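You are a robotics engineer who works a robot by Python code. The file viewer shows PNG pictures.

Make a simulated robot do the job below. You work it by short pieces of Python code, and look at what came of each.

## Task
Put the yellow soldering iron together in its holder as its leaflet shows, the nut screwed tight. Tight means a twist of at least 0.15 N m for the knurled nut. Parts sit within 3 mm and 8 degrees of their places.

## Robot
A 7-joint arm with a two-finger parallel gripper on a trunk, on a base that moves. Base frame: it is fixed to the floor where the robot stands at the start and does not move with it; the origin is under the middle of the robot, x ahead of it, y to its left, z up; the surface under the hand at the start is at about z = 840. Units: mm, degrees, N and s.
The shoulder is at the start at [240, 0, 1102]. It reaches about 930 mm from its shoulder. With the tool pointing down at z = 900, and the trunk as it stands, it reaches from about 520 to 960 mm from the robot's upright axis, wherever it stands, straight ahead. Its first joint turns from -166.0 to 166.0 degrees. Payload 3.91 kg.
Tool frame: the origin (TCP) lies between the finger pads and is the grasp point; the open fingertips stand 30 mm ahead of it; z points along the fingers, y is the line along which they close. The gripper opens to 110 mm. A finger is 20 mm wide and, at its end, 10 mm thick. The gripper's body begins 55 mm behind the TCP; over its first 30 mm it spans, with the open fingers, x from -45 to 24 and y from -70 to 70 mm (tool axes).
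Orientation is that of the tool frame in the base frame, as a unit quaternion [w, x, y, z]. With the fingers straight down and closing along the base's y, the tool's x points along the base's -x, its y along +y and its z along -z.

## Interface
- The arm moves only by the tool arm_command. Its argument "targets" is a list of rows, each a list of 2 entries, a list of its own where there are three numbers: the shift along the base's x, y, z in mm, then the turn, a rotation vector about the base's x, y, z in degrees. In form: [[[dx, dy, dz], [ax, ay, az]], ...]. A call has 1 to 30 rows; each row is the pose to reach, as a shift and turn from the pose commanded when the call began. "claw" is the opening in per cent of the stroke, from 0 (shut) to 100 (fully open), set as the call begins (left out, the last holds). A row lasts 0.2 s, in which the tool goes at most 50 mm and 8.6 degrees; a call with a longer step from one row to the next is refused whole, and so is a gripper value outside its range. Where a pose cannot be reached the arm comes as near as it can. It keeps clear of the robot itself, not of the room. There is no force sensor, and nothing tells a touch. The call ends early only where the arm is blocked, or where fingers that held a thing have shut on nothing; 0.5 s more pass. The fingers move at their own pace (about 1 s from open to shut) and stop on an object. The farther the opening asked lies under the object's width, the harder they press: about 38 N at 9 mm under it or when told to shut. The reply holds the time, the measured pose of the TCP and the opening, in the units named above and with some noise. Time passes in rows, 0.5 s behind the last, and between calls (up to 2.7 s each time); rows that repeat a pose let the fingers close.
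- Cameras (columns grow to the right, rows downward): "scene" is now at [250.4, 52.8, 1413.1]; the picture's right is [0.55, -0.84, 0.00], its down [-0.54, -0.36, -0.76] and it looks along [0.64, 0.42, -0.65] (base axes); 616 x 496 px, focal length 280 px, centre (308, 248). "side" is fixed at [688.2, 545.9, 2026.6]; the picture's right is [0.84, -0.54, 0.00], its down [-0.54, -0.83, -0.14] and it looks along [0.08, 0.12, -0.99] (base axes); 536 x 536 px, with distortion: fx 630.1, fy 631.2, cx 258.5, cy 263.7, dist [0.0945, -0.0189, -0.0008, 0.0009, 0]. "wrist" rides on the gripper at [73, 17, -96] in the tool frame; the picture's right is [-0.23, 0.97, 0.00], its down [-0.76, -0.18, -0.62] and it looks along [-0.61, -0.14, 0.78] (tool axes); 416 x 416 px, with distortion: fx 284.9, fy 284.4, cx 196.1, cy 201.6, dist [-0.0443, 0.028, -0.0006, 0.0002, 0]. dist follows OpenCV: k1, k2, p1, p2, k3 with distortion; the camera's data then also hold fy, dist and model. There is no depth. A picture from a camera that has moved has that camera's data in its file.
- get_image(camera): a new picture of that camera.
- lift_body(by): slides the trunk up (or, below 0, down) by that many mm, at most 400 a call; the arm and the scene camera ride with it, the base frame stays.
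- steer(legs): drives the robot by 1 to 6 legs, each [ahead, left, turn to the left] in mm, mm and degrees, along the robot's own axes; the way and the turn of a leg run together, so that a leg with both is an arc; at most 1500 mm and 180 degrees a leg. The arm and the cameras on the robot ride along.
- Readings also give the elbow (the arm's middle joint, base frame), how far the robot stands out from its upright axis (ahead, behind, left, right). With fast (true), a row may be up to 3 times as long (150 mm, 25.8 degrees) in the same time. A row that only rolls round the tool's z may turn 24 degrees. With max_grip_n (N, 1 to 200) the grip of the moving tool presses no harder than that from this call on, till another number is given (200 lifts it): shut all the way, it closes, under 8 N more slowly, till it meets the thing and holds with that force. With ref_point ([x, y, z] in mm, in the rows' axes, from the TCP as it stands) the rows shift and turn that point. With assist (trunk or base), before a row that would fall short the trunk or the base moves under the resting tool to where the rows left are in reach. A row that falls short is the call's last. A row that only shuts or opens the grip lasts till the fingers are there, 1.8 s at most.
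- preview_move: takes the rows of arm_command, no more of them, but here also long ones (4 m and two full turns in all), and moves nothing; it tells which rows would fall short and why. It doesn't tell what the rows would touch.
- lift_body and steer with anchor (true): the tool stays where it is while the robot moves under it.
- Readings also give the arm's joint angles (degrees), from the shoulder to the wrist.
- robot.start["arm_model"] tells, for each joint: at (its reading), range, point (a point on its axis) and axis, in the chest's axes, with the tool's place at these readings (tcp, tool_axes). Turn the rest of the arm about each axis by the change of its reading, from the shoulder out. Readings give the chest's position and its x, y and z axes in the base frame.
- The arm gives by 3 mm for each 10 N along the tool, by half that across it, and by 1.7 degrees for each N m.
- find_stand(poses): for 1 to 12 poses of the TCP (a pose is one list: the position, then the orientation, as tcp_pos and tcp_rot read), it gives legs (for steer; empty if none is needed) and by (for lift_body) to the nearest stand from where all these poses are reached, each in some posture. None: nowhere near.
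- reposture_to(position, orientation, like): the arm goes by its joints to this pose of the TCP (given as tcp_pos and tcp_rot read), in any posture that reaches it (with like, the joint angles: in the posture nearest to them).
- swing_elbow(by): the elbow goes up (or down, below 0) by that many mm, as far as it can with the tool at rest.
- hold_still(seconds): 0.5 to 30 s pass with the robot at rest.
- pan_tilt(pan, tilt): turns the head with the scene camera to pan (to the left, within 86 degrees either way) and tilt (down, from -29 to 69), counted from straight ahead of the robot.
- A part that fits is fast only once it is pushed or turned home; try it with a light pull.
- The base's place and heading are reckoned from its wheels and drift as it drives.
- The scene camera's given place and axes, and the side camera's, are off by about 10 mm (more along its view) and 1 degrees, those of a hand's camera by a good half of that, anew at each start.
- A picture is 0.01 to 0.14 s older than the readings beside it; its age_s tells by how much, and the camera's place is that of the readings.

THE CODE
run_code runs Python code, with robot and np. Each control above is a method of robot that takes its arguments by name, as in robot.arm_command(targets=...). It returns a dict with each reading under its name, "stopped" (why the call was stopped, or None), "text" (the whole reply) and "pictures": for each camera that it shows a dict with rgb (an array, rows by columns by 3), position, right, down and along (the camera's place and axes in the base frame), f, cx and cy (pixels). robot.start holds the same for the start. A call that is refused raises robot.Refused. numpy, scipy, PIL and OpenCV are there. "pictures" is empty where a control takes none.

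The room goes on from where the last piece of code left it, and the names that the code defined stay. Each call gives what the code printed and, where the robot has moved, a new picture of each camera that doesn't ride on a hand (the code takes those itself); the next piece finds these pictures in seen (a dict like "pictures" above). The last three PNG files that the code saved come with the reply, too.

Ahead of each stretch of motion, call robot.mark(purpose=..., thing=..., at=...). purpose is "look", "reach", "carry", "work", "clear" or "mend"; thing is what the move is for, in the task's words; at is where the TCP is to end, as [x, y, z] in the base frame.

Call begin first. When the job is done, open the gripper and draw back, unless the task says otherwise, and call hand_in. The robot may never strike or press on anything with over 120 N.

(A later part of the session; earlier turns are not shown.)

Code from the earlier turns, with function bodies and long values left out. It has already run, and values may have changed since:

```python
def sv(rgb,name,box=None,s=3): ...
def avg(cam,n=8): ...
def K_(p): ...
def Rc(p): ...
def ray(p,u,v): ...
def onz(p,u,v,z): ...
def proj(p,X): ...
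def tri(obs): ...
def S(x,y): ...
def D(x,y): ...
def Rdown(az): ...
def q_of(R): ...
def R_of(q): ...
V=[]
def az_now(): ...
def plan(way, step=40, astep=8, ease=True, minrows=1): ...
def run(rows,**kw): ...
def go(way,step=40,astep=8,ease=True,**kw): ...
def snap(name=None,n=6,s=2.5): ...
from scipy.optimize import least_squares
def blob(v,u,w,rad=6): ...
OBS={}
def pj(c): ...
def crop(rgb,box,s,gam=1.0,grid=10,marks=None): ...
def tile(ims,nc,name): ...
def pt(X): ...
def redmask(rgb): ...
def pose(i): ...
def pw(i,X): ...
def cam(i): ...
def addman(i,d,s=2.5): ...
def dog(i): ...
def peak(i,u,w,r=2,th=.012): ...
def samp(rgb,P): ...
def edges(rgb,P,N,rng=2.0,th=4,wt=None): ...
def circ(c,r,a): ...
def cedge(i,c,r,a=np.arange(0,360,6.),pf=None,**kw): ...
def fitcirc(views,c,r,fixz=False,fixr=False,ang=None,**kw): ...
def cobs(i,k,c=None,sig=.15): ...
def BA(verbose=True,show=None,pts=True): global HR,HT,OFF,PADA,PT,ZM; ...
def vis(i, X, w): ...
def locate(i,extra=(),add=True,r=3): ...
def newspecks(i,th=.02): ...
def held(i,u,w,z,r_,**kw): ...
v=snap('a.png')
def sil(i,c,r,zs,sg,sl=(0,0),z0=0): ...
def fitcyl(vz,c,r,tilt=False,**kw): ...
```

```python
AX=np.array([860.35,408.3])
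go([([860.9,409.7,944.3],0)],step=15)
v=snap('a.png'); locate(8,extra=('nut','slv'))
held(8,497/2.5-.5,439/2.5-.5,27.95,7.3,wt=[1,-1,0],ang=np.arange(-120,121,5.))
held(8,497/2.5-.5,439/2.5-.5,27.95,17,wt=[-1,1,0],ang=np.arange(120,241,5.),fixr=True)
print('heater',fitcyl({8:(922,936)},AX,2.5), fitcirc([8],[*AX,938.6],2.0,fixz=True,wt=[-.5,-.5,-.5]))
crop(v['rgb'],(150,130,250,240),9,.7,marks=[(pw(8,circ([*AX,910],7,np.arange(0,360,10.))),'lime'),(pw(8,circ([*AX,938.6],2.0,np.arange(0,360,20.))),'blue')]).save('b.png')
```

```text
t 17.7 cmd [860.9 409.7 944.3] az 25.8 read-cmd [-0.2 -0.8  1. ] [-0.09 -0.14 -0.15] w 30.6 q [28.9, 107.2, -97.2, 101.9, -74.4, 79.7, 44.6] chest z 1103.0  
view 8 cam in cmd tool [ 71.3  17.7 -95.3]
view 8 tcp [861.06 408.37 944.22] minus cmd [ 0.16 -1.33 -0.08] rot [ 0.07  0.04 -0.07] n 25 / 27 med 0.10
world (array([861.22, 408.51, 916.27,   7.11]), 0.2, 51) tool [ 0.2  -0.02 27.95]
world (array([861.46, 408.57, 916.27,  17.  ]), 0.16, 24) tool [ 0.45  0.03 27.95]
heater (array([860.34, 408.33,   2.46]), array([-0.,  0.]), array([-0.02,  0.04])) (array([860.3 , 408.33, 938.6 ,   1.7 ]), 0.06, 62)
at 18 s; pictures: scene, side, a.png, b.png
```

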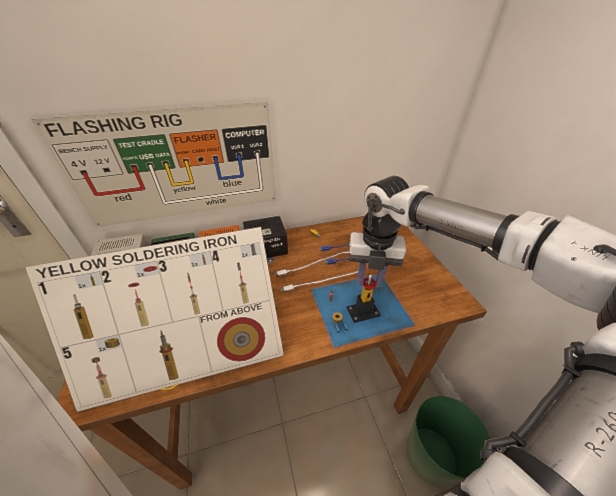

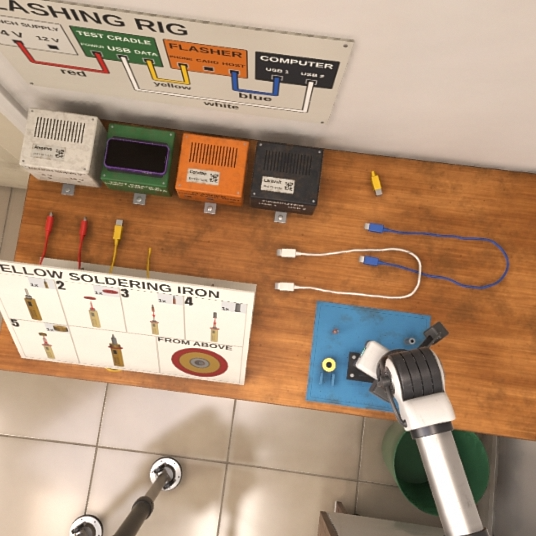

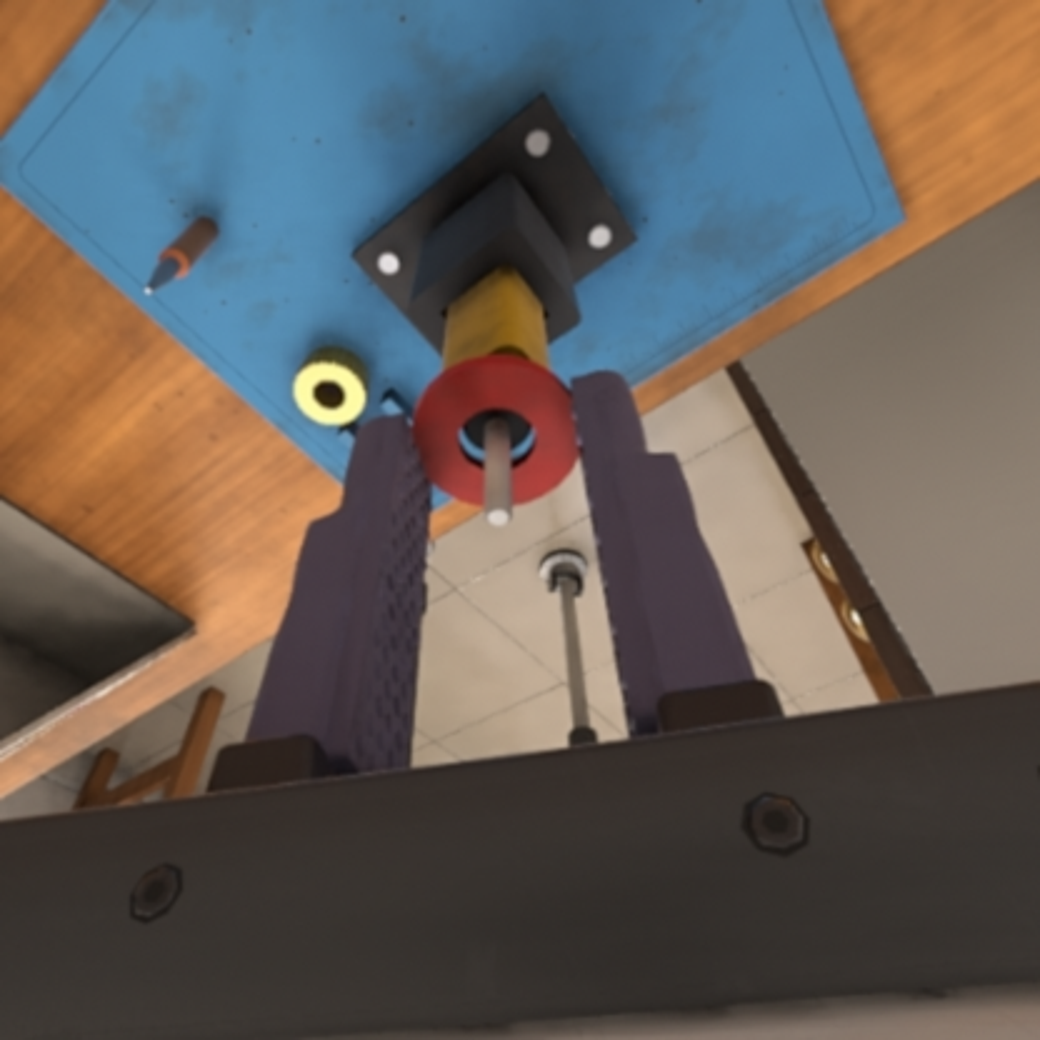

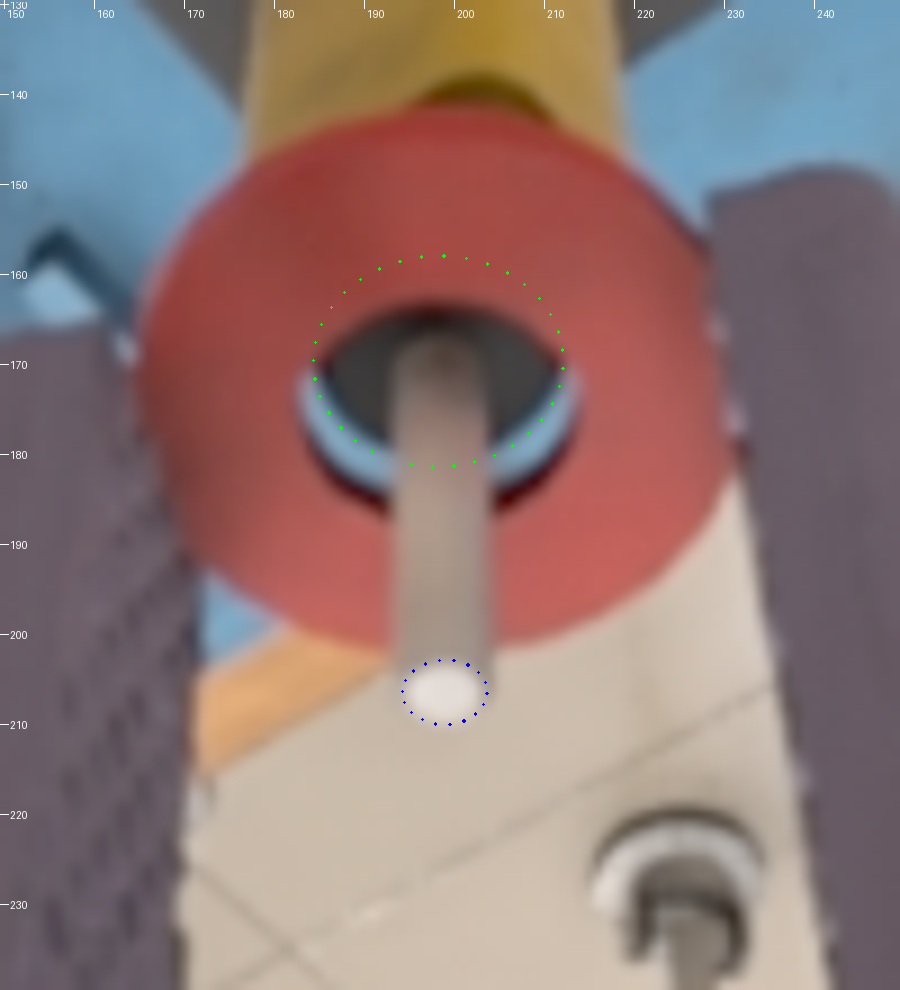

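```python
go([([860.2,409.6,943.3],0),([860.2,409.6,938],0)],step=[1.3,2.7],ease=False)
v=snap(); locate(9,extra=('nut','slv'))
held(9,497/2.5-.5,439/2.5-.5,27.95,17,wt=[-1,1,0],ang=np.arange(120,241,5.),fixr=True)
crop(v['rgb'],(150,130,250,240),9,.7,marks=[(pw(9,circ([*AX,910],7,np.arange(0,360,10.))),'lime'),(pw(9,circ([*AX,938.6],2.0,np.arange(0,360,20.))),'blue')]).save('b.png')
```

```text
t 18.6 cmd [860.2 409.6 938. ] az 25.8 read-cmd [-1.6 -1.1  0.5] [ 0.05 -0.22 -0.15] w 30.6 q [28.9, 106.8, -97.7, 102.2, -75.0, 79.2, 44.9] chest z 1103.0  
view 9 cam in cmd tool [ 71.8   18.27 -95.  ]
view 9 tcp [860.23 408.29 937.95] minus cmd [ 0.03 -1.31 -0.05] rot [-0.02 -0.02 -0.1 ] n 24 / 29 med 0.12
world (array([860.68, 408.41, 910.  ,  17.  ]), 0.1, 23) tool [ 0.44  0.07 27.95]
at 19 s; pictures: scene, side, b.png
```

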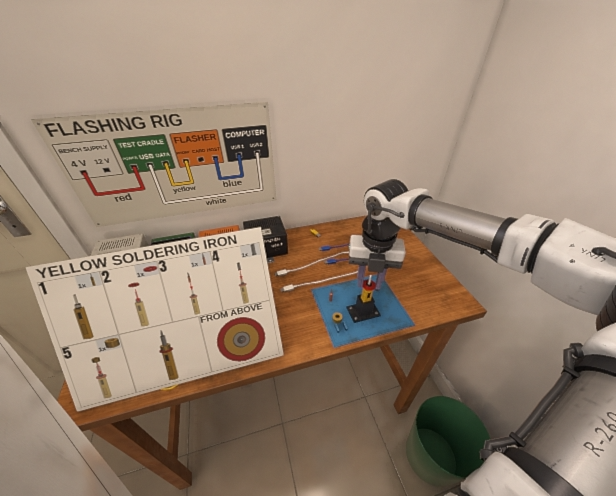

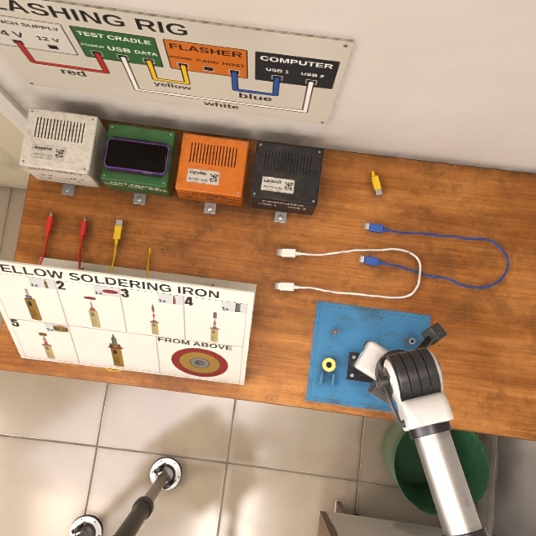

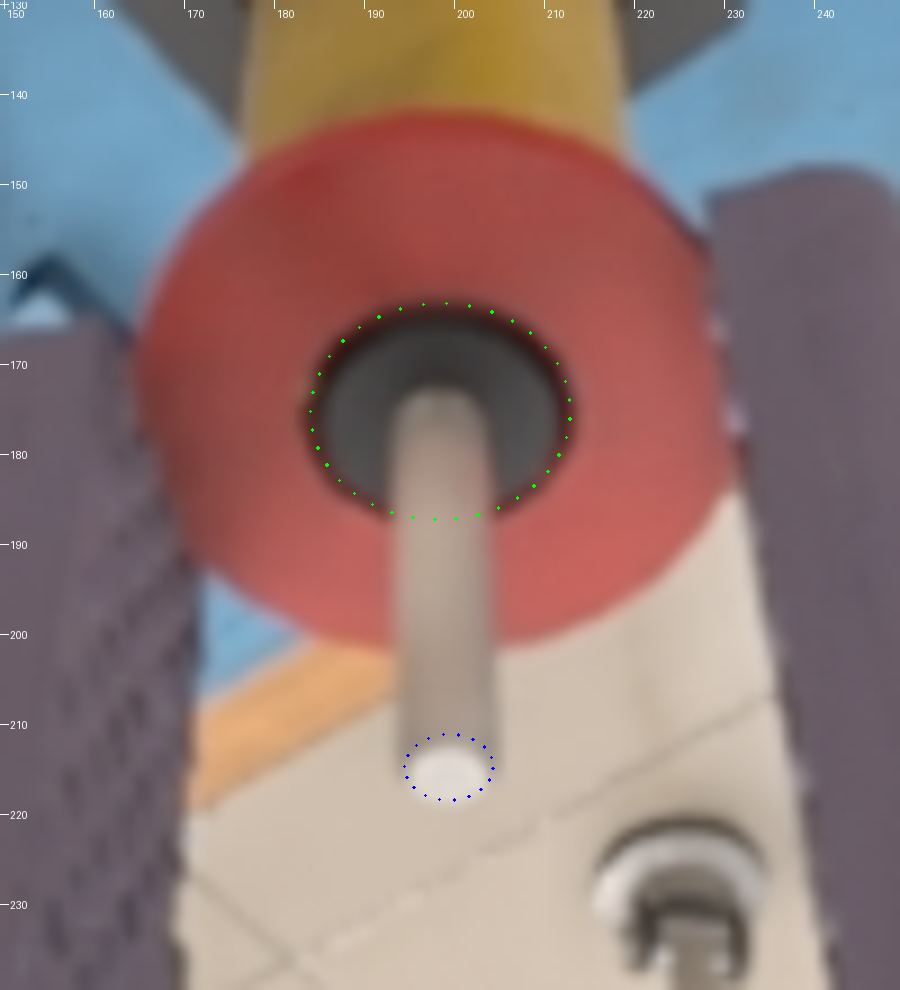

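```python
go([([860.2,409.6,928.8],0)],step=3.1,ease=False)
v=snap(); locate(10,extra=('nut','slv'))
held(10,497/2.5-.5,439/2.5-.5,27.95,17,wt=[-1,1,0],ang=np.arange(120,241,5.),fixr=True)
crop(v['rgb'],(150,130,250,240),9,.7,marks=[(pw(10,circ([*AX,910],7,np.arange(0,360,10.))),'lime'),(pw(10,circ([*AX,938.6],2.0,np.arange(0,360,20.))),'blue')]).save('b.png')
```

```text
t 19.5 cmd [860.2 409.6 928.8] az 25.8 read-cmd [-0.7 -1.5  1.8] [ 0.05 -0.22 -0.15] w 30.6 q [28.8, 106.3, -98.4, 102.4, -75.7, 78.5, 45.1] chest z 1103.0  
view 10 cam in cmd tool [ 70.2   18.83 -97.5 ]
view 10 tcp [860.27 407.73 930.05] minus cmd [ 0.07 -1.87  1.25] rot [ 0.03 -0.05 -0.12] n 26 / 27 med 0.11
world (array([860.52, 407.74, 902.1 ,  17.  ]), 0.23, 23) tool [ 0.2   0.1  27.95]
at 20 s; pictures: scene, side, b.png
```

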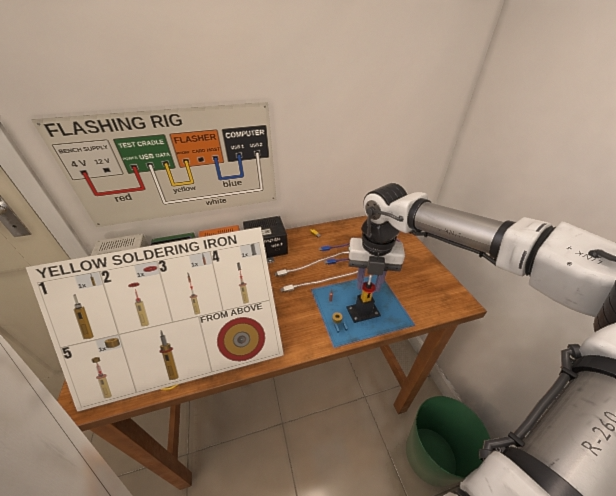

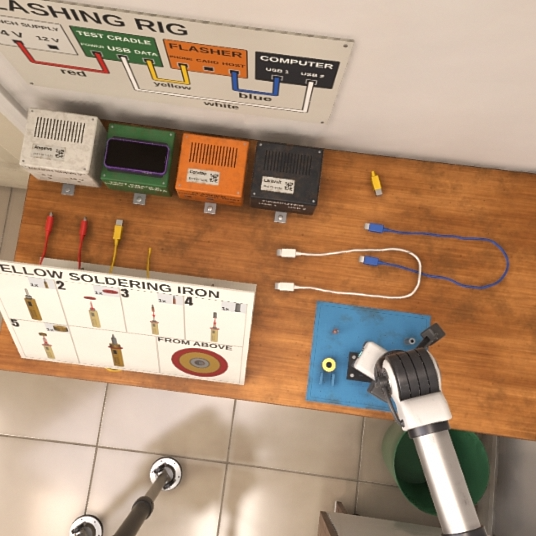

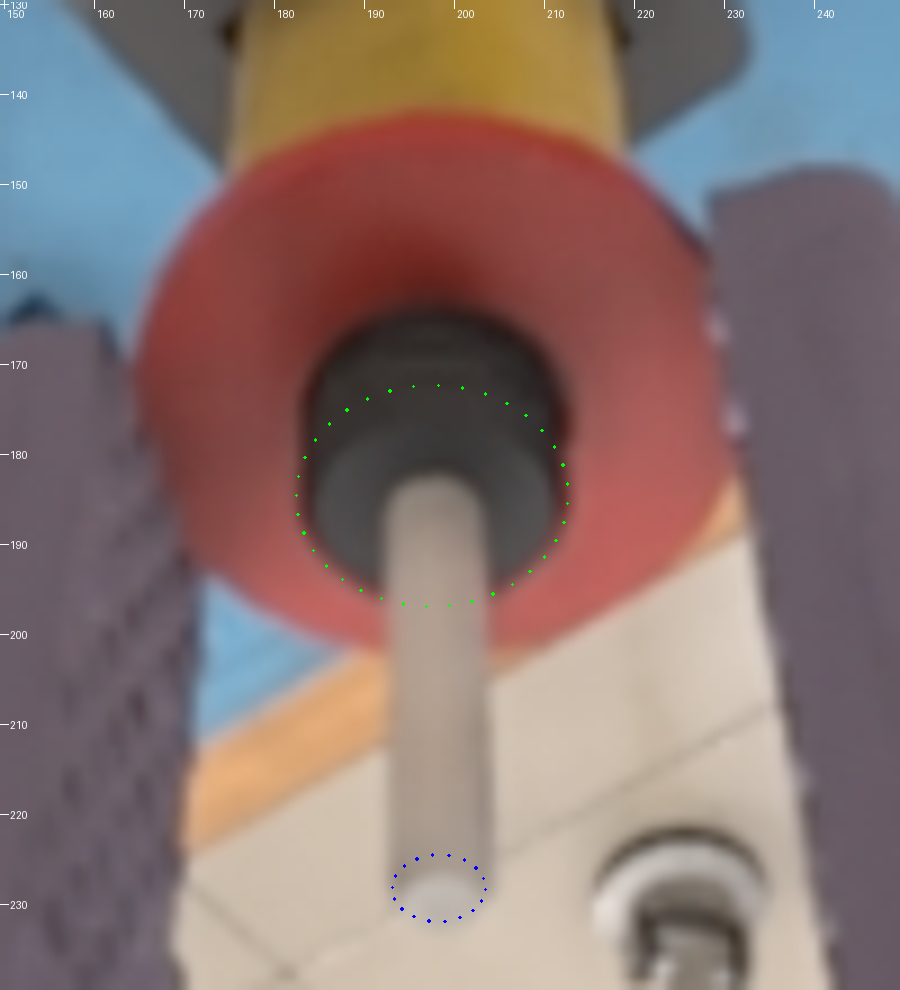

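```python
V[10]['sp']=.9; V[6]['sp']=.6
robot.mark(purpose='clear',thing='red ring',at=[860,410,980])
run([[[0,0,0],[0,0,0]]],claw=40)
go([([860.2,409.6,982],0)],step=25)
v=snap('a.png'); locate(11,extra=('nut','slv'))
robot.mark(purpose='reach',thing='soldering tip',at=[845.8,498.8,850])
go([([850,480,978],0),([845.9,500.2,955],0),([845.9,500.2,893],0)],step=35,claw=26)
v=snap('b.png'); locate(12,extra=('nut','slv'))
print('tip body',fitcyl({12:(806,828)},[845.82,498.77],3.85))
```

```text
t 20.3 cmd [860.2 409.6 928.8] az 25.8 read-cmd [ 0.8 -1.6 -0.2] [ 0.05 -0.22 -0.15] w 43.7 q [28.8, 106.2, -98.5, 102.4, -75.8, 78.5, 45.1] chest z 1102.9  
t 21.5 cmd [860.2 409.6 982. ] az 25.8 read-cmd [-1.  -2.4  0.2] [ 0.05 -0.22 -0.15] w 43.7 q [29.5, 109.9, -93.9, 101.0, -71.1, 82.5, 43.8] chest z 1103.0  
view 11 cam in cmd tool [ 70.86  17.93 -95.9 ]
view 11 tcp [859.74 408.42 981.85] minus cmd [-0.46 -1.18 -0.15] rot [ 0.09 -0.12 -0.14] n 25 / 28 med 0.13
t 23.1 cmd [845.9 500.2 893. ] az 25.8 read-cmd [-1.1 -1.6 -0.4] [-0.14  0.09 -0.15] w 28.3 q [14.9, 103.2, -102.9, 96.0, -77.7, 76.3, 52.2] chest z 1103.0  
view 12 cam in cmd tool [ 72.73  17.05 -94.6 ]
view 12 tcp [846.28 498.45 892.09] minus cmd [ 0.38 -1.75 -0.91] rot [-0.15  0.3  -0.05] n 20 / 22 med 0.12
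tip body (array([845.74, 498.98,   3.87]), array([ 0., -0.]), array([0.02, 0.01]))
at 23 s; pictures: scene, side, a.png, b.png
```

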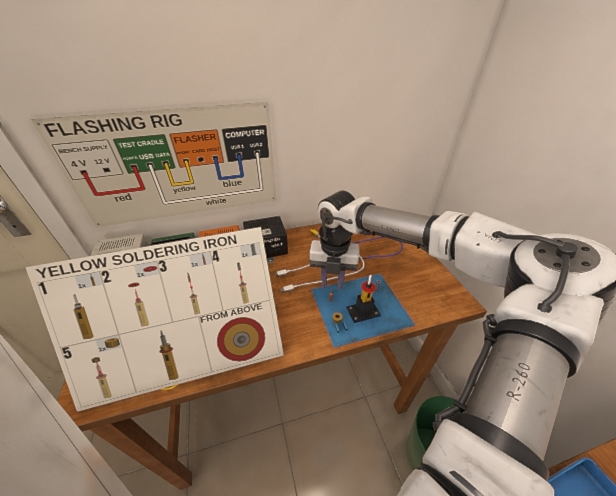

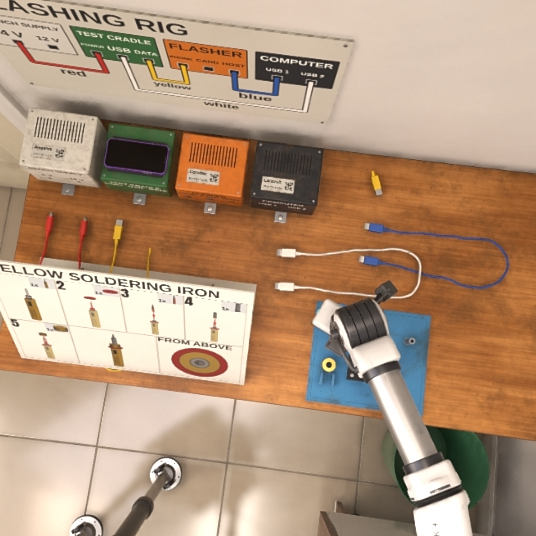

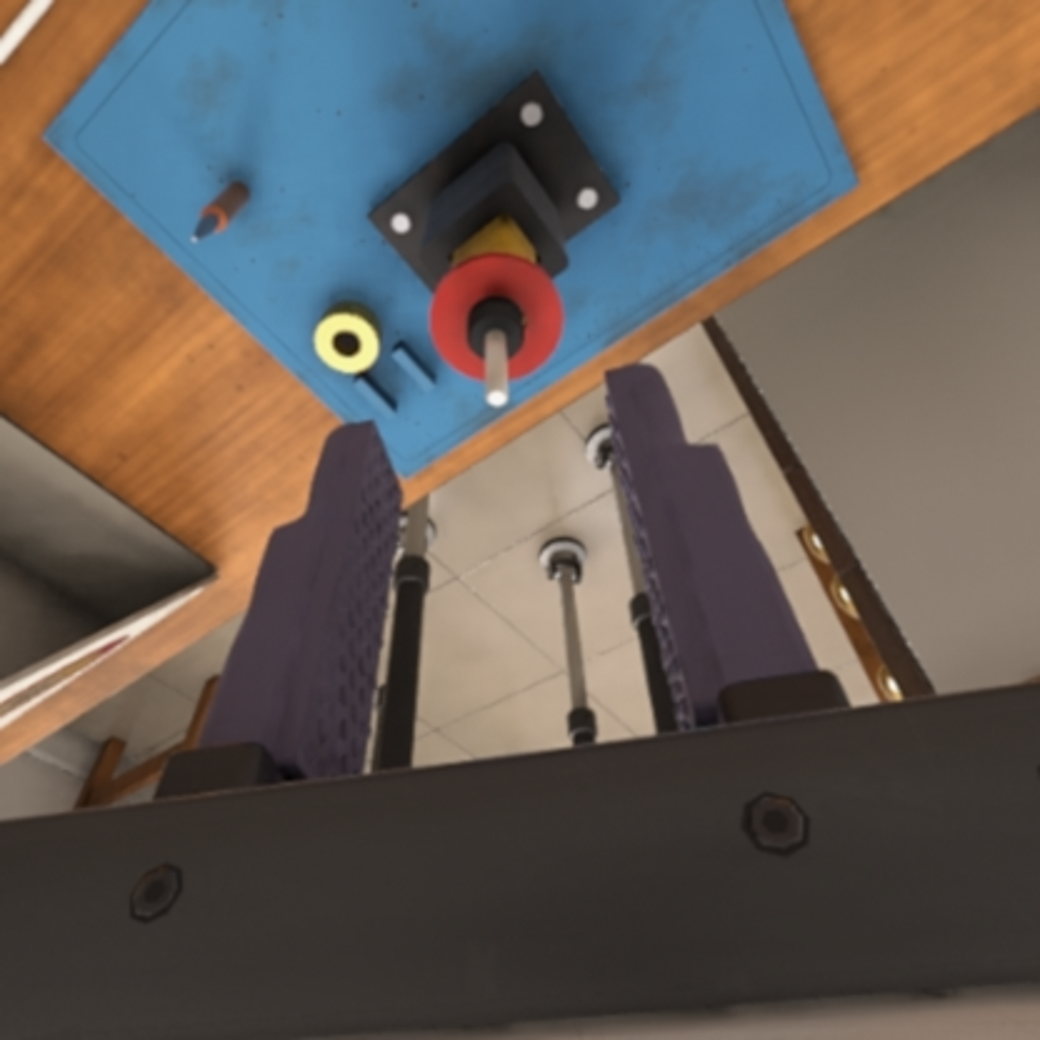

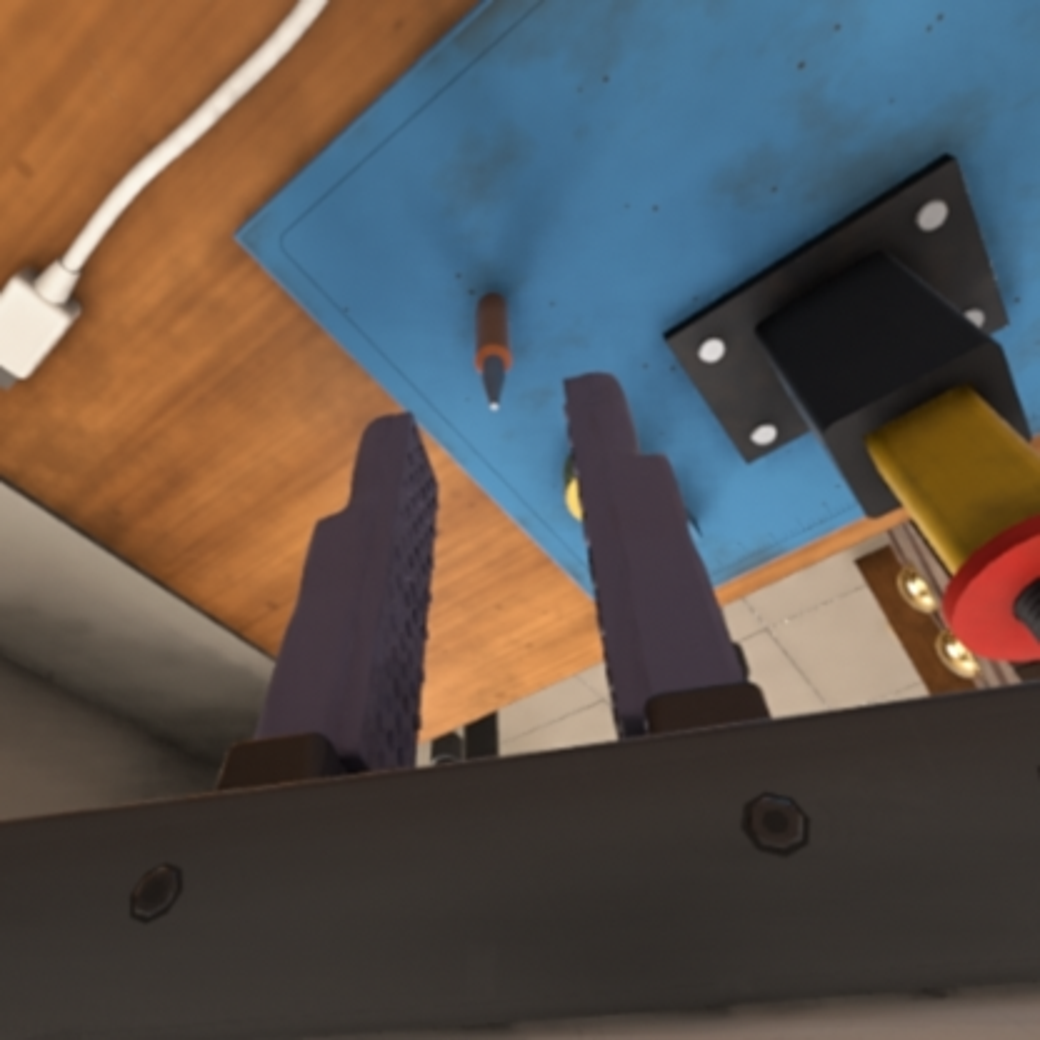

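```python
go([([845.5,500.5,850.2],0)],step=20,claw=18)
v=snap('a.png'); locate(13,extra=('nut','slv'))
print('tip body',fitcyl({13:(806,828)},[845.82,498.77],3.85))
print('tip shoulder',tri([(cam(4),79.8,222.3),(cam(12),494/2.5-.5,360/2.5-.5)]))
crop(v['rgb'],(150,130,250,240),9,.7,marks=[(pw(13,circ([845.8,498.85,801.35],3.85,np.arange(0,360,15.))),'lime'),(pw(13,[PT['tip']]),'blue')]).save('b.png')
```

```text
t 24.4 cmd [845.5 500.5 850.2] az 25.8 read-cmd [ 0.4 -1.4 -0.4] [ 0.03 -0.11 -0.15] w 20.3 q [14.1, 100.1, -106.2, 95.7, -81.2, 73.1, 53.0] chest z 1103.0  
view 13 cam in cmd tool [ 71.6   19.62 -95.2 ]
view 13 tcp [846.01 498.19 850.52] minus cmd [ 0.51 -2.31  0.32] rot [ 0.07  0.09 -0.06] n 13 / 16 med 0.17
tip body (array([845.9 , 498.85,   3.86]), array([ 0., -0.]), array([0.03, 0.01]))
tip shoulder (array([846.06, 498.81, 831.07]), [0.14, 0.14])
at 24 s; pictures: scene, side, a.png, b.png
```

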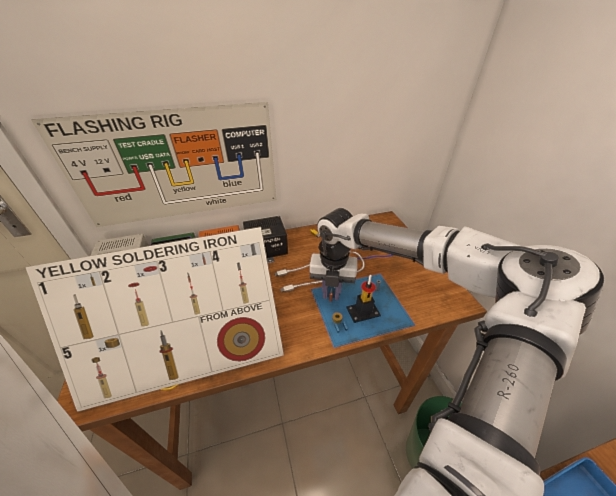

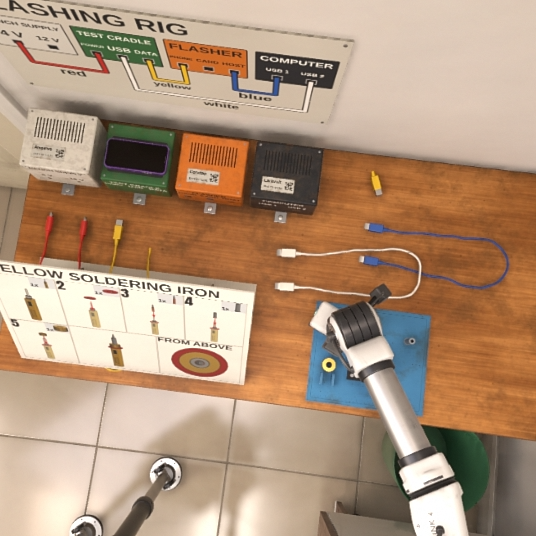

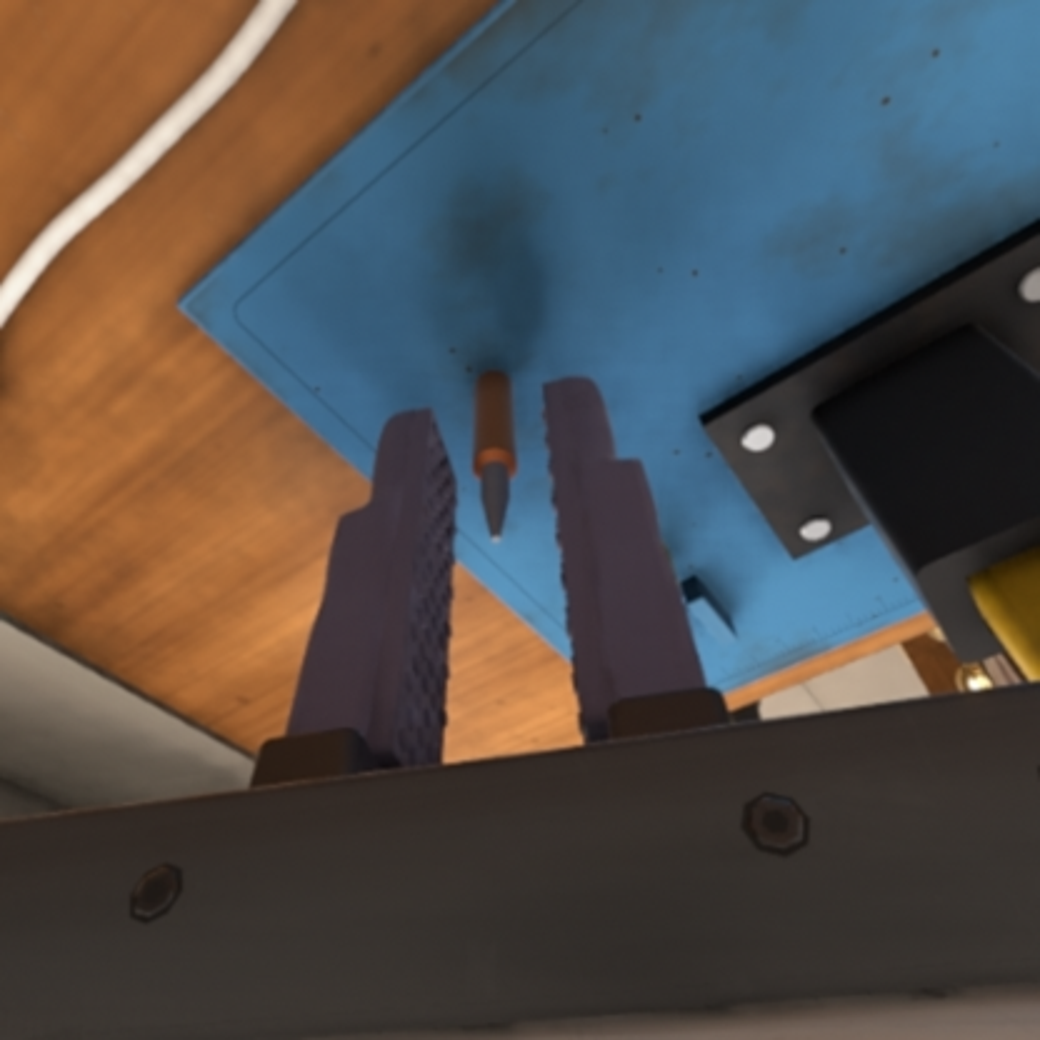

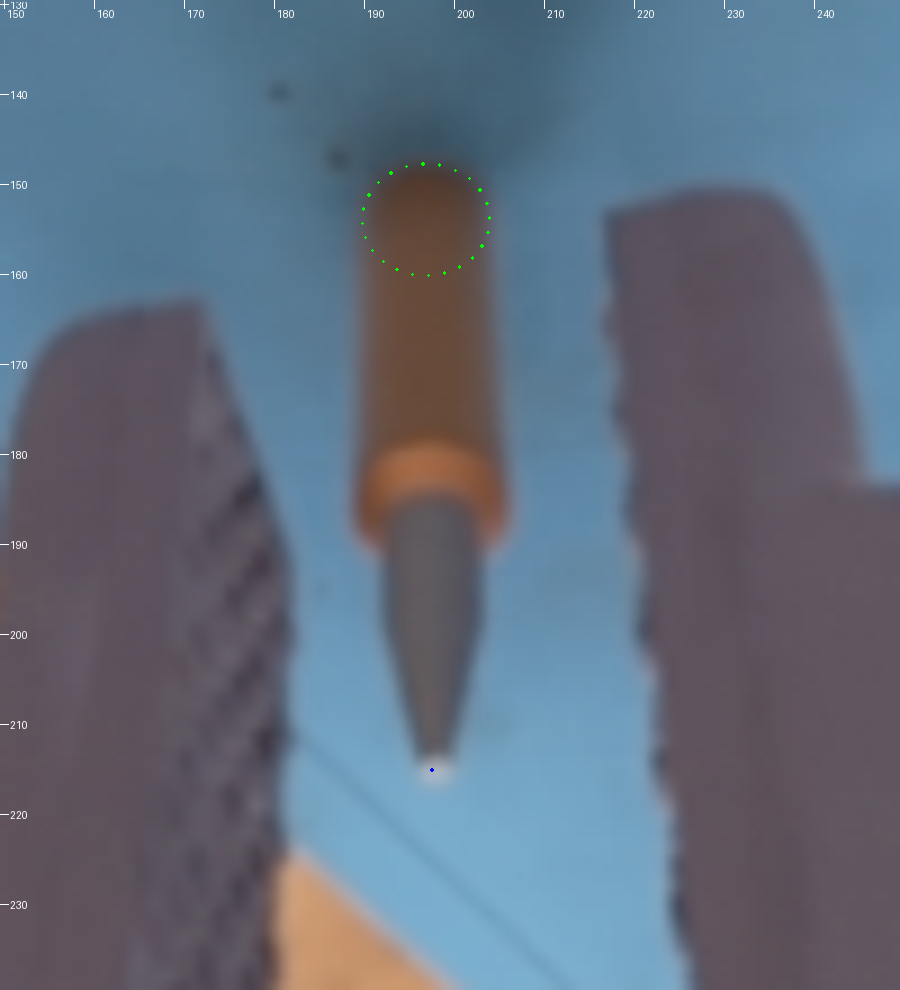

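```python
go([([845.3,501.1,849.2],0)],step=4,claw=0,max_grip_n=15)
v=snap(); locate(14,extra=('nut','slv'))
print('tip body',fitcyl({14:(802,808)},[845.82,498.77],3.85))
crop(v['rgb'],(150,130,250,240),9,.7,marks=[(pw(14,circ([845.8,498.85,801.35],3.85,np.arange(0,360,15.))),'lime'),(pw(14,[PT['tip']]),'blue')]).save('b.png')
```

```text
t 25.5 cmd [845.3 501.1 849.2] az 25.8 read-cmd [-1. -2.  0.] [ 0.03 -0.11 -0.15] w 7.6 q [14.0, 100.0, -106.3, 95.7, -81.3, 73.0, 53.1] chest z 1103.0  
view 14 cam in cmd tool [ 70.63  17.48 -95.1 ]
view 14 tcp [845.74 498.97 849.52] minus cmd [ 0.44 -2.13  0.32] rot [ 0.09  0.17 -0.07] n 15 / 18 med 0.10
tip body (array([845.6 , 499.75,   3.31]), array([ 0., -0.]), array([ 0.02, -0.  ]))
at 26 s; pictures: scene, side, b.png
```

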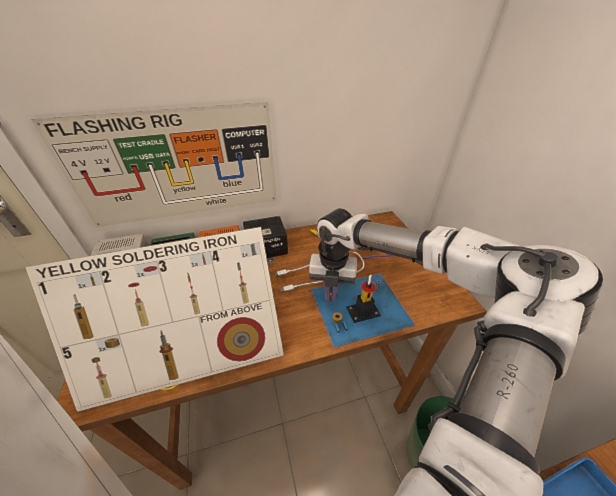

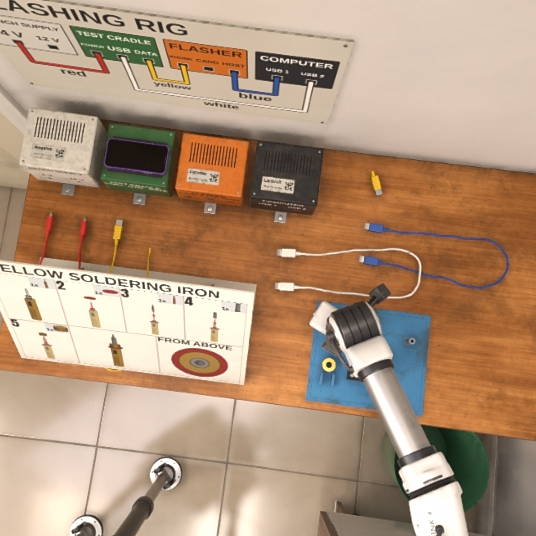

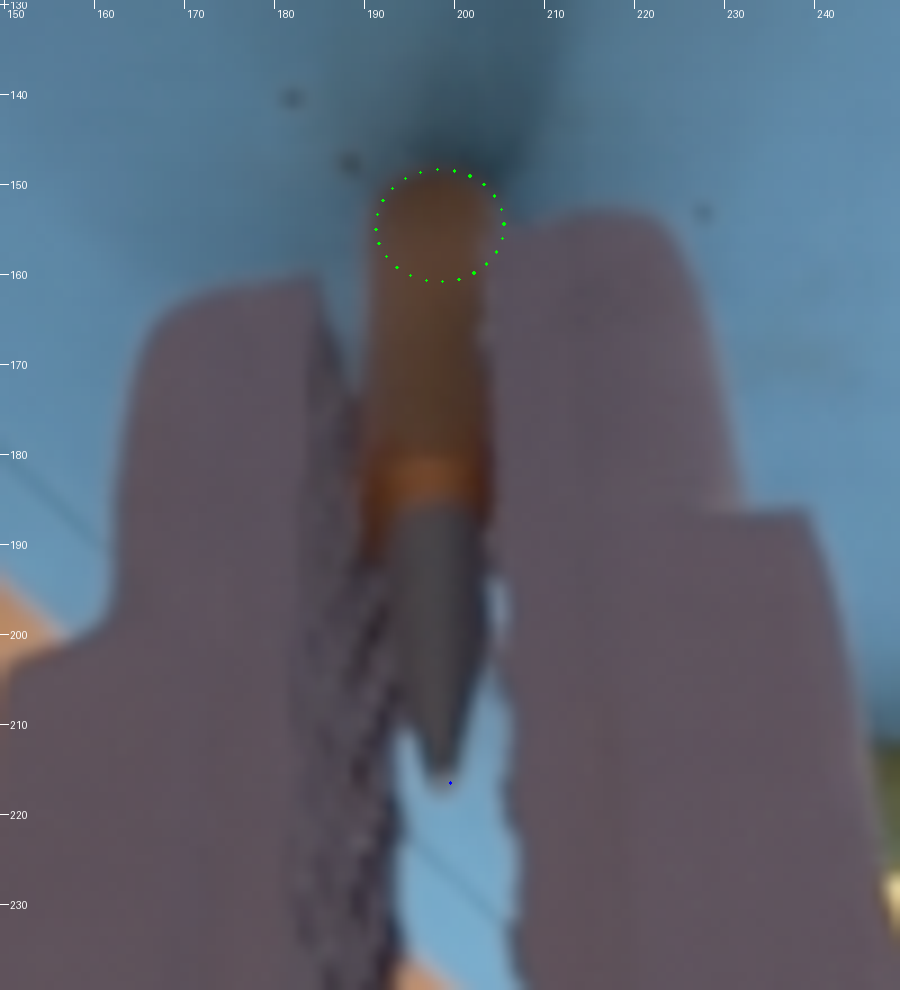

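```python
robot.mark(purpose='carry',thing='soldering tip',at=[860.3,408.3,958])
go([([845.3,501.1,870],0),([846,496,975],0),([850,470,1002],0),([860.3,412,1004],0),([860.4,409.3,1000],0),([860.4,409.3,992],0)],step=[20,42,35,30,6,6])
v=snap('a.png',8); locate(15,extra=('nut','slv'))
for i in (8,9,10,11):
    print(i,'heater',fitcyl({i:(918,934)},AX,2.5)[0], fitcirc([i],[*AX,938.6],1.8,fixz=True,wt=[-.5,-.5,-.5]))
p,R=pose(15); b=p+R@[0,-.35,48.15]; print('bottom',b)
crop(v['rgb'],(165,120,235,230),9,.7,marks=[(pw(15,circ(b,3.85,np.arange(0,360,15.))),'lime'),(pw(15,circ([*AX,938.6],2.5,np.arange(0,360,20.))),'blue'),(pw(15,circ([*AX,910],2.5,np.arange(0,360,20.))),'blue')]).save('b.png')
```

```text
t 27.8 cmd [860.4 409.3 992. ] az 25.8 read-cmd [-1.6 -2.  -0.2] [ 0.03 -0.11 -0.15] w 7.3 q [29.7, 107.2, -90.3, 100.6, -73.2, 86.6, 44.4] chest z 1102.8  
view 15 cam in cmd tool [ 71.46  16.22 -95.3 ]
view 15 tcp [859.83 408.3  991.29] minus cmd [-0.57 -1.   -0.71] rot [ 0.01 -0.04 -0.05] n 24 / 28 med 0.13
8 heater [860.32 408.3    2.47] (array([860.3 , 408.33, 938.6 ,   1.7 ]), 0.06, 62)
9 heater [860.34 408.35   2.41] (array([859.84, 408.21, 938.6 ,   1.72]), 0.05, 62)
10 heater [860.39 408.16   2.41] (array([859.68, 408.08, 938.6 ,   1.52]), 0.09, 39)
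11 heater [860.29 408.46   2.54] (array([860.24, 408.41, 938.6 ,   1.92]), 0.17, 62)
bottom [859.71 408.62 943.14]
at 28 s; pictures: scene, side, a.png, b.png
```

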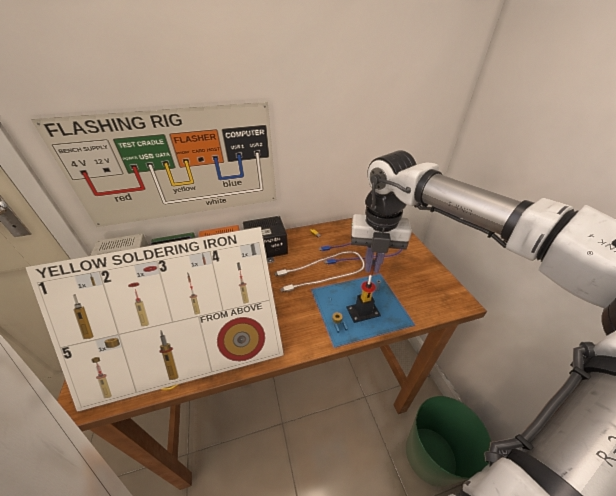

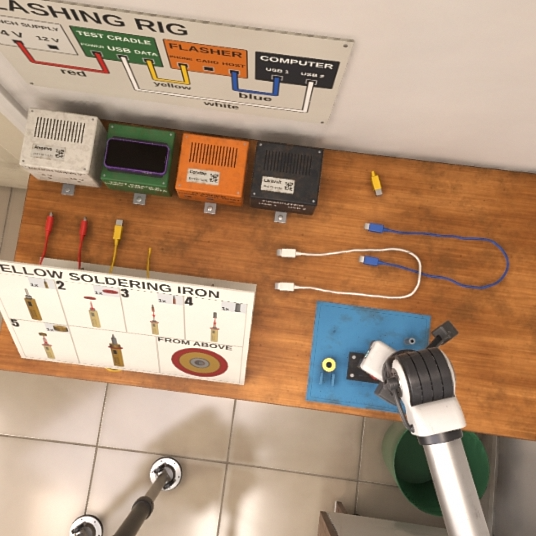

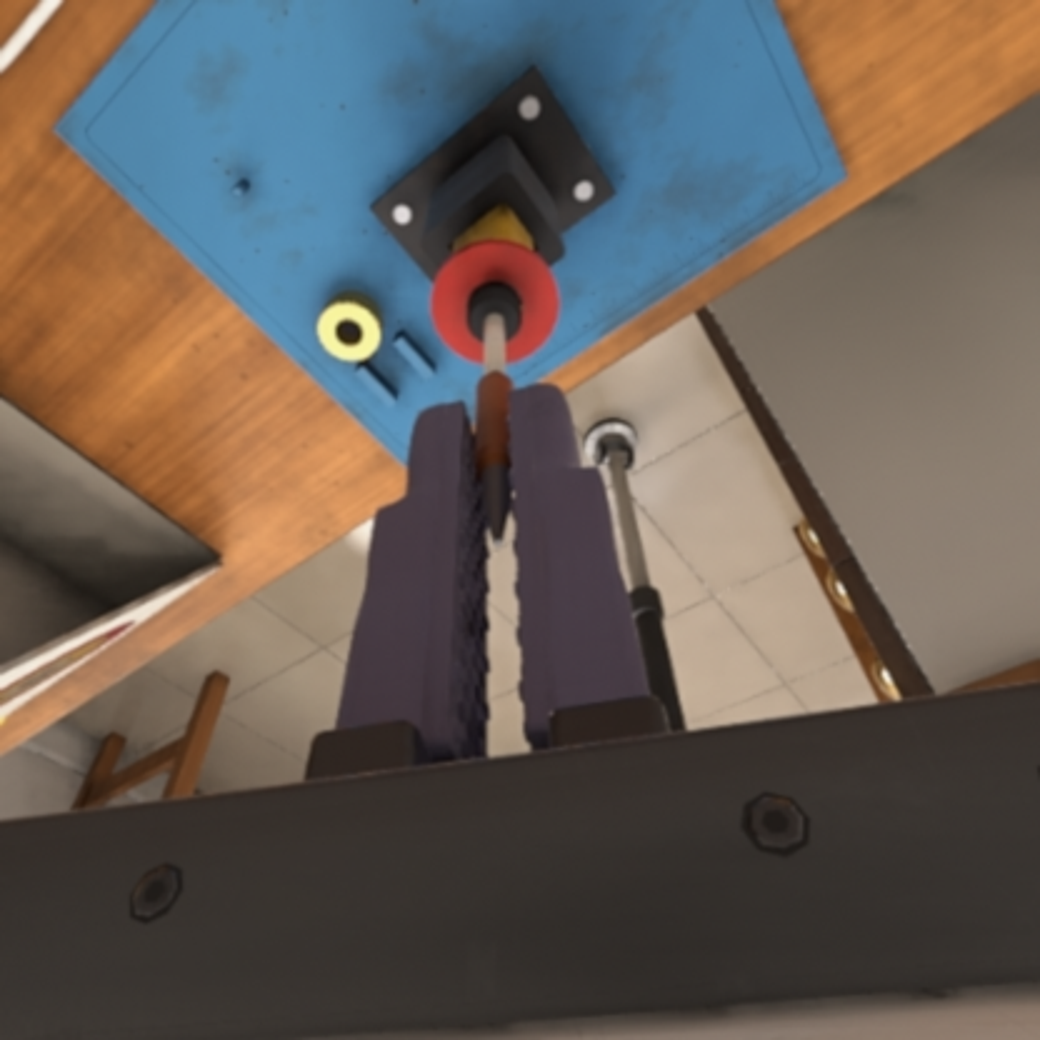

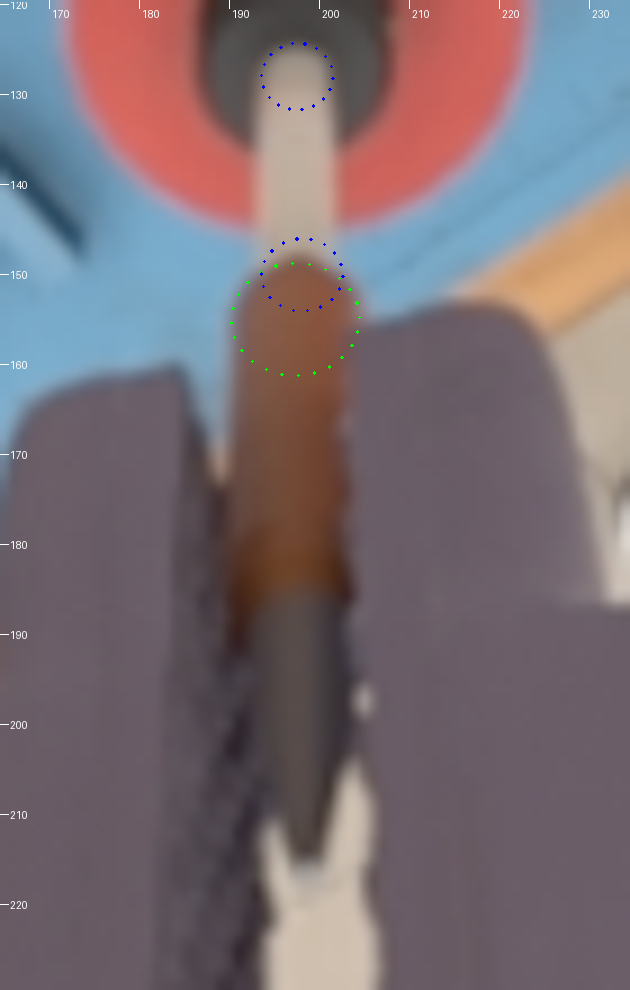

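```python
for i in (8,9,11):
    x=fitcirc([i],[*AX,938.6],1.8,fixz=True,wt=[-.5,-.5,-.5])[0]; OBS[i,'heat']=(*pw(i,x[:3])[0],.15 if i<11 else .25)
OBS[13,'tip']=(*blob(V[13],197.8,215.2,3.5),.3)
OBS[12,'tip']=(*blob(V[12],493.5/2.5-.5,406/2.5-.5,3.),.3)
for i in (13,12,8,11): newspecks(i)
BA(show=range(7,16))
print('heater',fitcyl({0:(920,936),1:(920,936),2:(911,915),8:(918,934),9:(918,934),11:(914,934),15:(914,932)},AX,2.5))
print('thread',fitcyl({0:(901,909),1:(901,909),2:(901,909),3:(900,906),7:(901,909)},PT['heat'],6.8))
print('tip body',fitcyl({0:(806,828),2:(806,828),3:(806,828),4:(806,828),7:(806,828),8:(806,828),12:(806,828),13:(806,828)},PT['tip'],4,tilt=True))
zb=pose(14)[0][2]-ZM; p,R=pose(15)
x=fitcirc([15],p+R@[0,-.35,zb],3.85,fixz=True,fixr=True,ang=np.arange(-80,81,5.),wt=[0,.5,1]); print('bottom',x,(x[0][:3]-p)@R)
p4,R4=pose(14); x4=fitcirc([14],p4+R4@[0,-.35,zb],3.85,fixz=True,fixr=True,ang=np.arange(-80,81,5.),wt=[-1,.5,1]); print('bottom at grasp',x4,(x4[0][:3]-p4)@R4)
print('apex',(onz(cam(15),198.6,216.6,p[2]-zb+49.7)-p)@R,(onz(cam(14),198.6,216.6,p4[2]-zb+49.7)-p4)@R4)
```

```text
new specks 8
new specks 3
new specks 7
new specks 3
cost 862 dof 1128 HT [ 76.05  16.27 -87.53] +- [0.17 0.2  0.19] rot [-0.13 -0.65  0.33] +- [0.05 0.05 0.09] off [-0.78 -1.51 -0.04  0.02  0.02 -0.09] pad 9.25 finger rms 0.43 obs rms 0.19 mat z 801.22
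7 [859.53 408.53 982.42] [-1.07 -1.27  0.42  0.08 -0.06 -0.17] 39 {'k136': (0.2, -0.5), 'k154': (-0.5, -0.2), 'nut': (0.1, 0.0), 'sBL': (-0.0, 0.1), 'sBR': (0.1, -0.1), 'sFR': (0.1, 0.1)}
8 [860.3  408.28 944.32] [-0.6  -1.42  0.02  0.05 -0.07 -0.08] 39 {'nut': (-0.1, -0.0), 'sBL': (0.0, -0.0), 'sBR': (-0.1, -0.0), 'sFR': (-0.0, 0.0), 'heat': (0.0, 0.0)}
9 [859.79 408.26 937.96] [-0.41 -1.34 -0.04 -0.06 -0.01 -0.1 ] 37 {'nut': (-0.0, 0.0), 'sBL': (-0.0, 0.1), 'sBR': (0.1, 0.1), 'sFR': (-0.0, 0.0), 'heat': (-0.1, -0.1)}
10 [859.56 407.68 930.19] [-0.64 -1.92  1.39 -0.01 -0.16 -0.12] 39 {'k141': (0.6, -0.3), 'k150': (0.1, 0.4), 'k157': (0.0, -0.4), 'nut': (0.0, -0.0), 'sBL': (-0.0, 0.0), 'sBR': (-0.0, 0.1), 'sFR': (0.0, -0.0), 'k163': (0.2, -0.4)}
11 [859.22 408.22 982.09] [-0.98 -1.38  0.09  0.09 -0.15 -0.16] 41 {'k150': (-0.5, -0.3), 'nut': (-0.0, 0.0), 'sBL': (-0.1, 0.1), 'sBR': (0.1, -0.1), 'sFR': (-0.0, 0.1), 'heat': (-0.0, 0.2), 'k162': (0.4, -0.5), 'k174': (0.3, -0.4)}
12 [845.38 498.56 892.26] [-0.52 -1.64 -0.74 -0.11  0.08 -0.08] 31 {'sBL': (0.0, -0.0), 'sFL': (0.0, -0.0), 'tip': (-0.1, 0.1)}
13 [845.35 498.41 850.43] [-0.15 -2.09  0.23  0.01  0.01 -0.09] 22 {'k150': (0.1, 0.5), 'sFL': (0.0, -0.0), 'tip': (0.1, -0.9), 'k163': (-0.0, -0.5)}
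14 [845.02 499.21 849.48] [-0.28 -1.89  0.28  0.03  0.02 -0.09] 23 {'sBL': (0.0, 0.0), 'sFL': (0.0, 0.1)}
15 [859.34 407.9  991.55] [-1.06 -1.4  -0.45  0.06 -0.06 -0.07] 37 {'k155': (0.0, -0.4), 'nut': (0.0, -0.0), 'sBL': (-0.0, 0.0), 'sBR': (-0.1, 0.1), 'sFR': (-0.1, -0.0), 'k163': (0.2, 0.4)}
heat [859.71 408.25 938.89] [0.29 0.24 0.36]
mBL [849.77 565.81 799.72] [0.6  0.48 1.18]
mBR [1017.2   424.91  800.38] [0.71 0.86 1.82]
mFR [895.64 281.07 800.25] [0.64 1.29 1.49]
nut [800.6  453.89 814.66] [0.27 0.24 0.35]
ring [904.66 465.58 805.28] [0.25 0.24 0.41]
sBL [848.58 439.91 807.94] [0.25 0.22 0.33]
sBR [892.89 402.52 807.85] [0.25 0.24 0.35]
sFL [826.66 414.   807.86] [0.27 0.24 0.34]
sFR [870.93 376.66 807.85] [0.27 0.25 0.34]
slv [951.75 408.83 834.96] [0.25 0.3  0.36]
tFR [1051.64  128.28  788.96] [4.22 5.75 5.22]
tip [844.88 498.97 851.44] [0.37 0.24 0.49]
heater (array([859.72, 408.23,   2.49]), array([-0.,  0.]), array([ 0.29,  0.04, -0.42,  0.05, -0.26, -0.01,  0.06, -0.07,  0.22, -0.11, -0.  ,  0.21, -0.07,  0.11]))
thread (array([859.86, 408.31,   6.99]), array([ 0., -0.]), array([ 0.14,  0.11, -0.23,  0.08,  0.01, -0.23,  0.13,  0.08,  0.01,  0.06]))
tip body (array([845.09, 498.98,   3.86]), array([-0.32, -0.2 ]), array([ 0.27,  0.09,  0.09, -0.13, -0.01, -0.06, -0.31,  0.03,  0.29, -0.04,  0.03, -0.1 ,  0.31,  0.36, -0.01,  0.04]))
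bottom (array([859.53, 408.21, 943.29,   3.85]), 0.07, 35) [ 0.24 -0.17 48.25]
bottom at grasp (array([845.17, 499.38, 801.22,   3.85]), 0.13, 35) [ 0.21 -0.06 48.25]
apex [-0.07 -0.31 -1.45] [-0.07 -0.31 -1.45]
at 28 s; pictures: none, as the robot has not moved
```

```python
AX=np.array([859.75,408.25])
go([([860.55,409.35,989.5],0),([860.55,409.35,982],0)],step=2.5,ease=False)
v=snap(None,8); locate(16,extra=('nut','slv'))
def tipview(i):
    p,R=pose(i); b=p+R@[0.24,-.17,48.25]; print('bottom',b)
    return crop(V[i]['rgb'],(165,120,235,230),9,.7,marks=[(pw(i,circ(b,3.85,np.arange(0,360,15.))),'lime'),([(198.6,216.6)],'lime'),(pw(i,circ([*AX,910],2.5,np.arange(0,360,20.))),'blue')])
tile([tipview(15),tipview(16)],2,'b.png')
```

```text
t 29.1 cmd [860.55 409.35 982.  ] az 25.8 read-cmd [ 0.05 -1.75 -1.1 ] [-0.09 -0.14 -0.15] w 7.3 q [29.6, 106.6, -91.2, 100.9, -74.0, 85.8, 44.5] chest z 1102.8  
view 16 cam in cmd tool [ 71.25  18.84 -96.  ]
view 16 tcp [860.18 407.38 981.79] minus cmd [-0.37 -1.97 -0.21] rot [-0.03 -0.07 -0.11] n 38 / 39 med 0.08
bottom [859.53 408.21 943.3 ]
bottom [860.37 407.61 933.54]
at 29 s; pictures: scene, side, b.png
```

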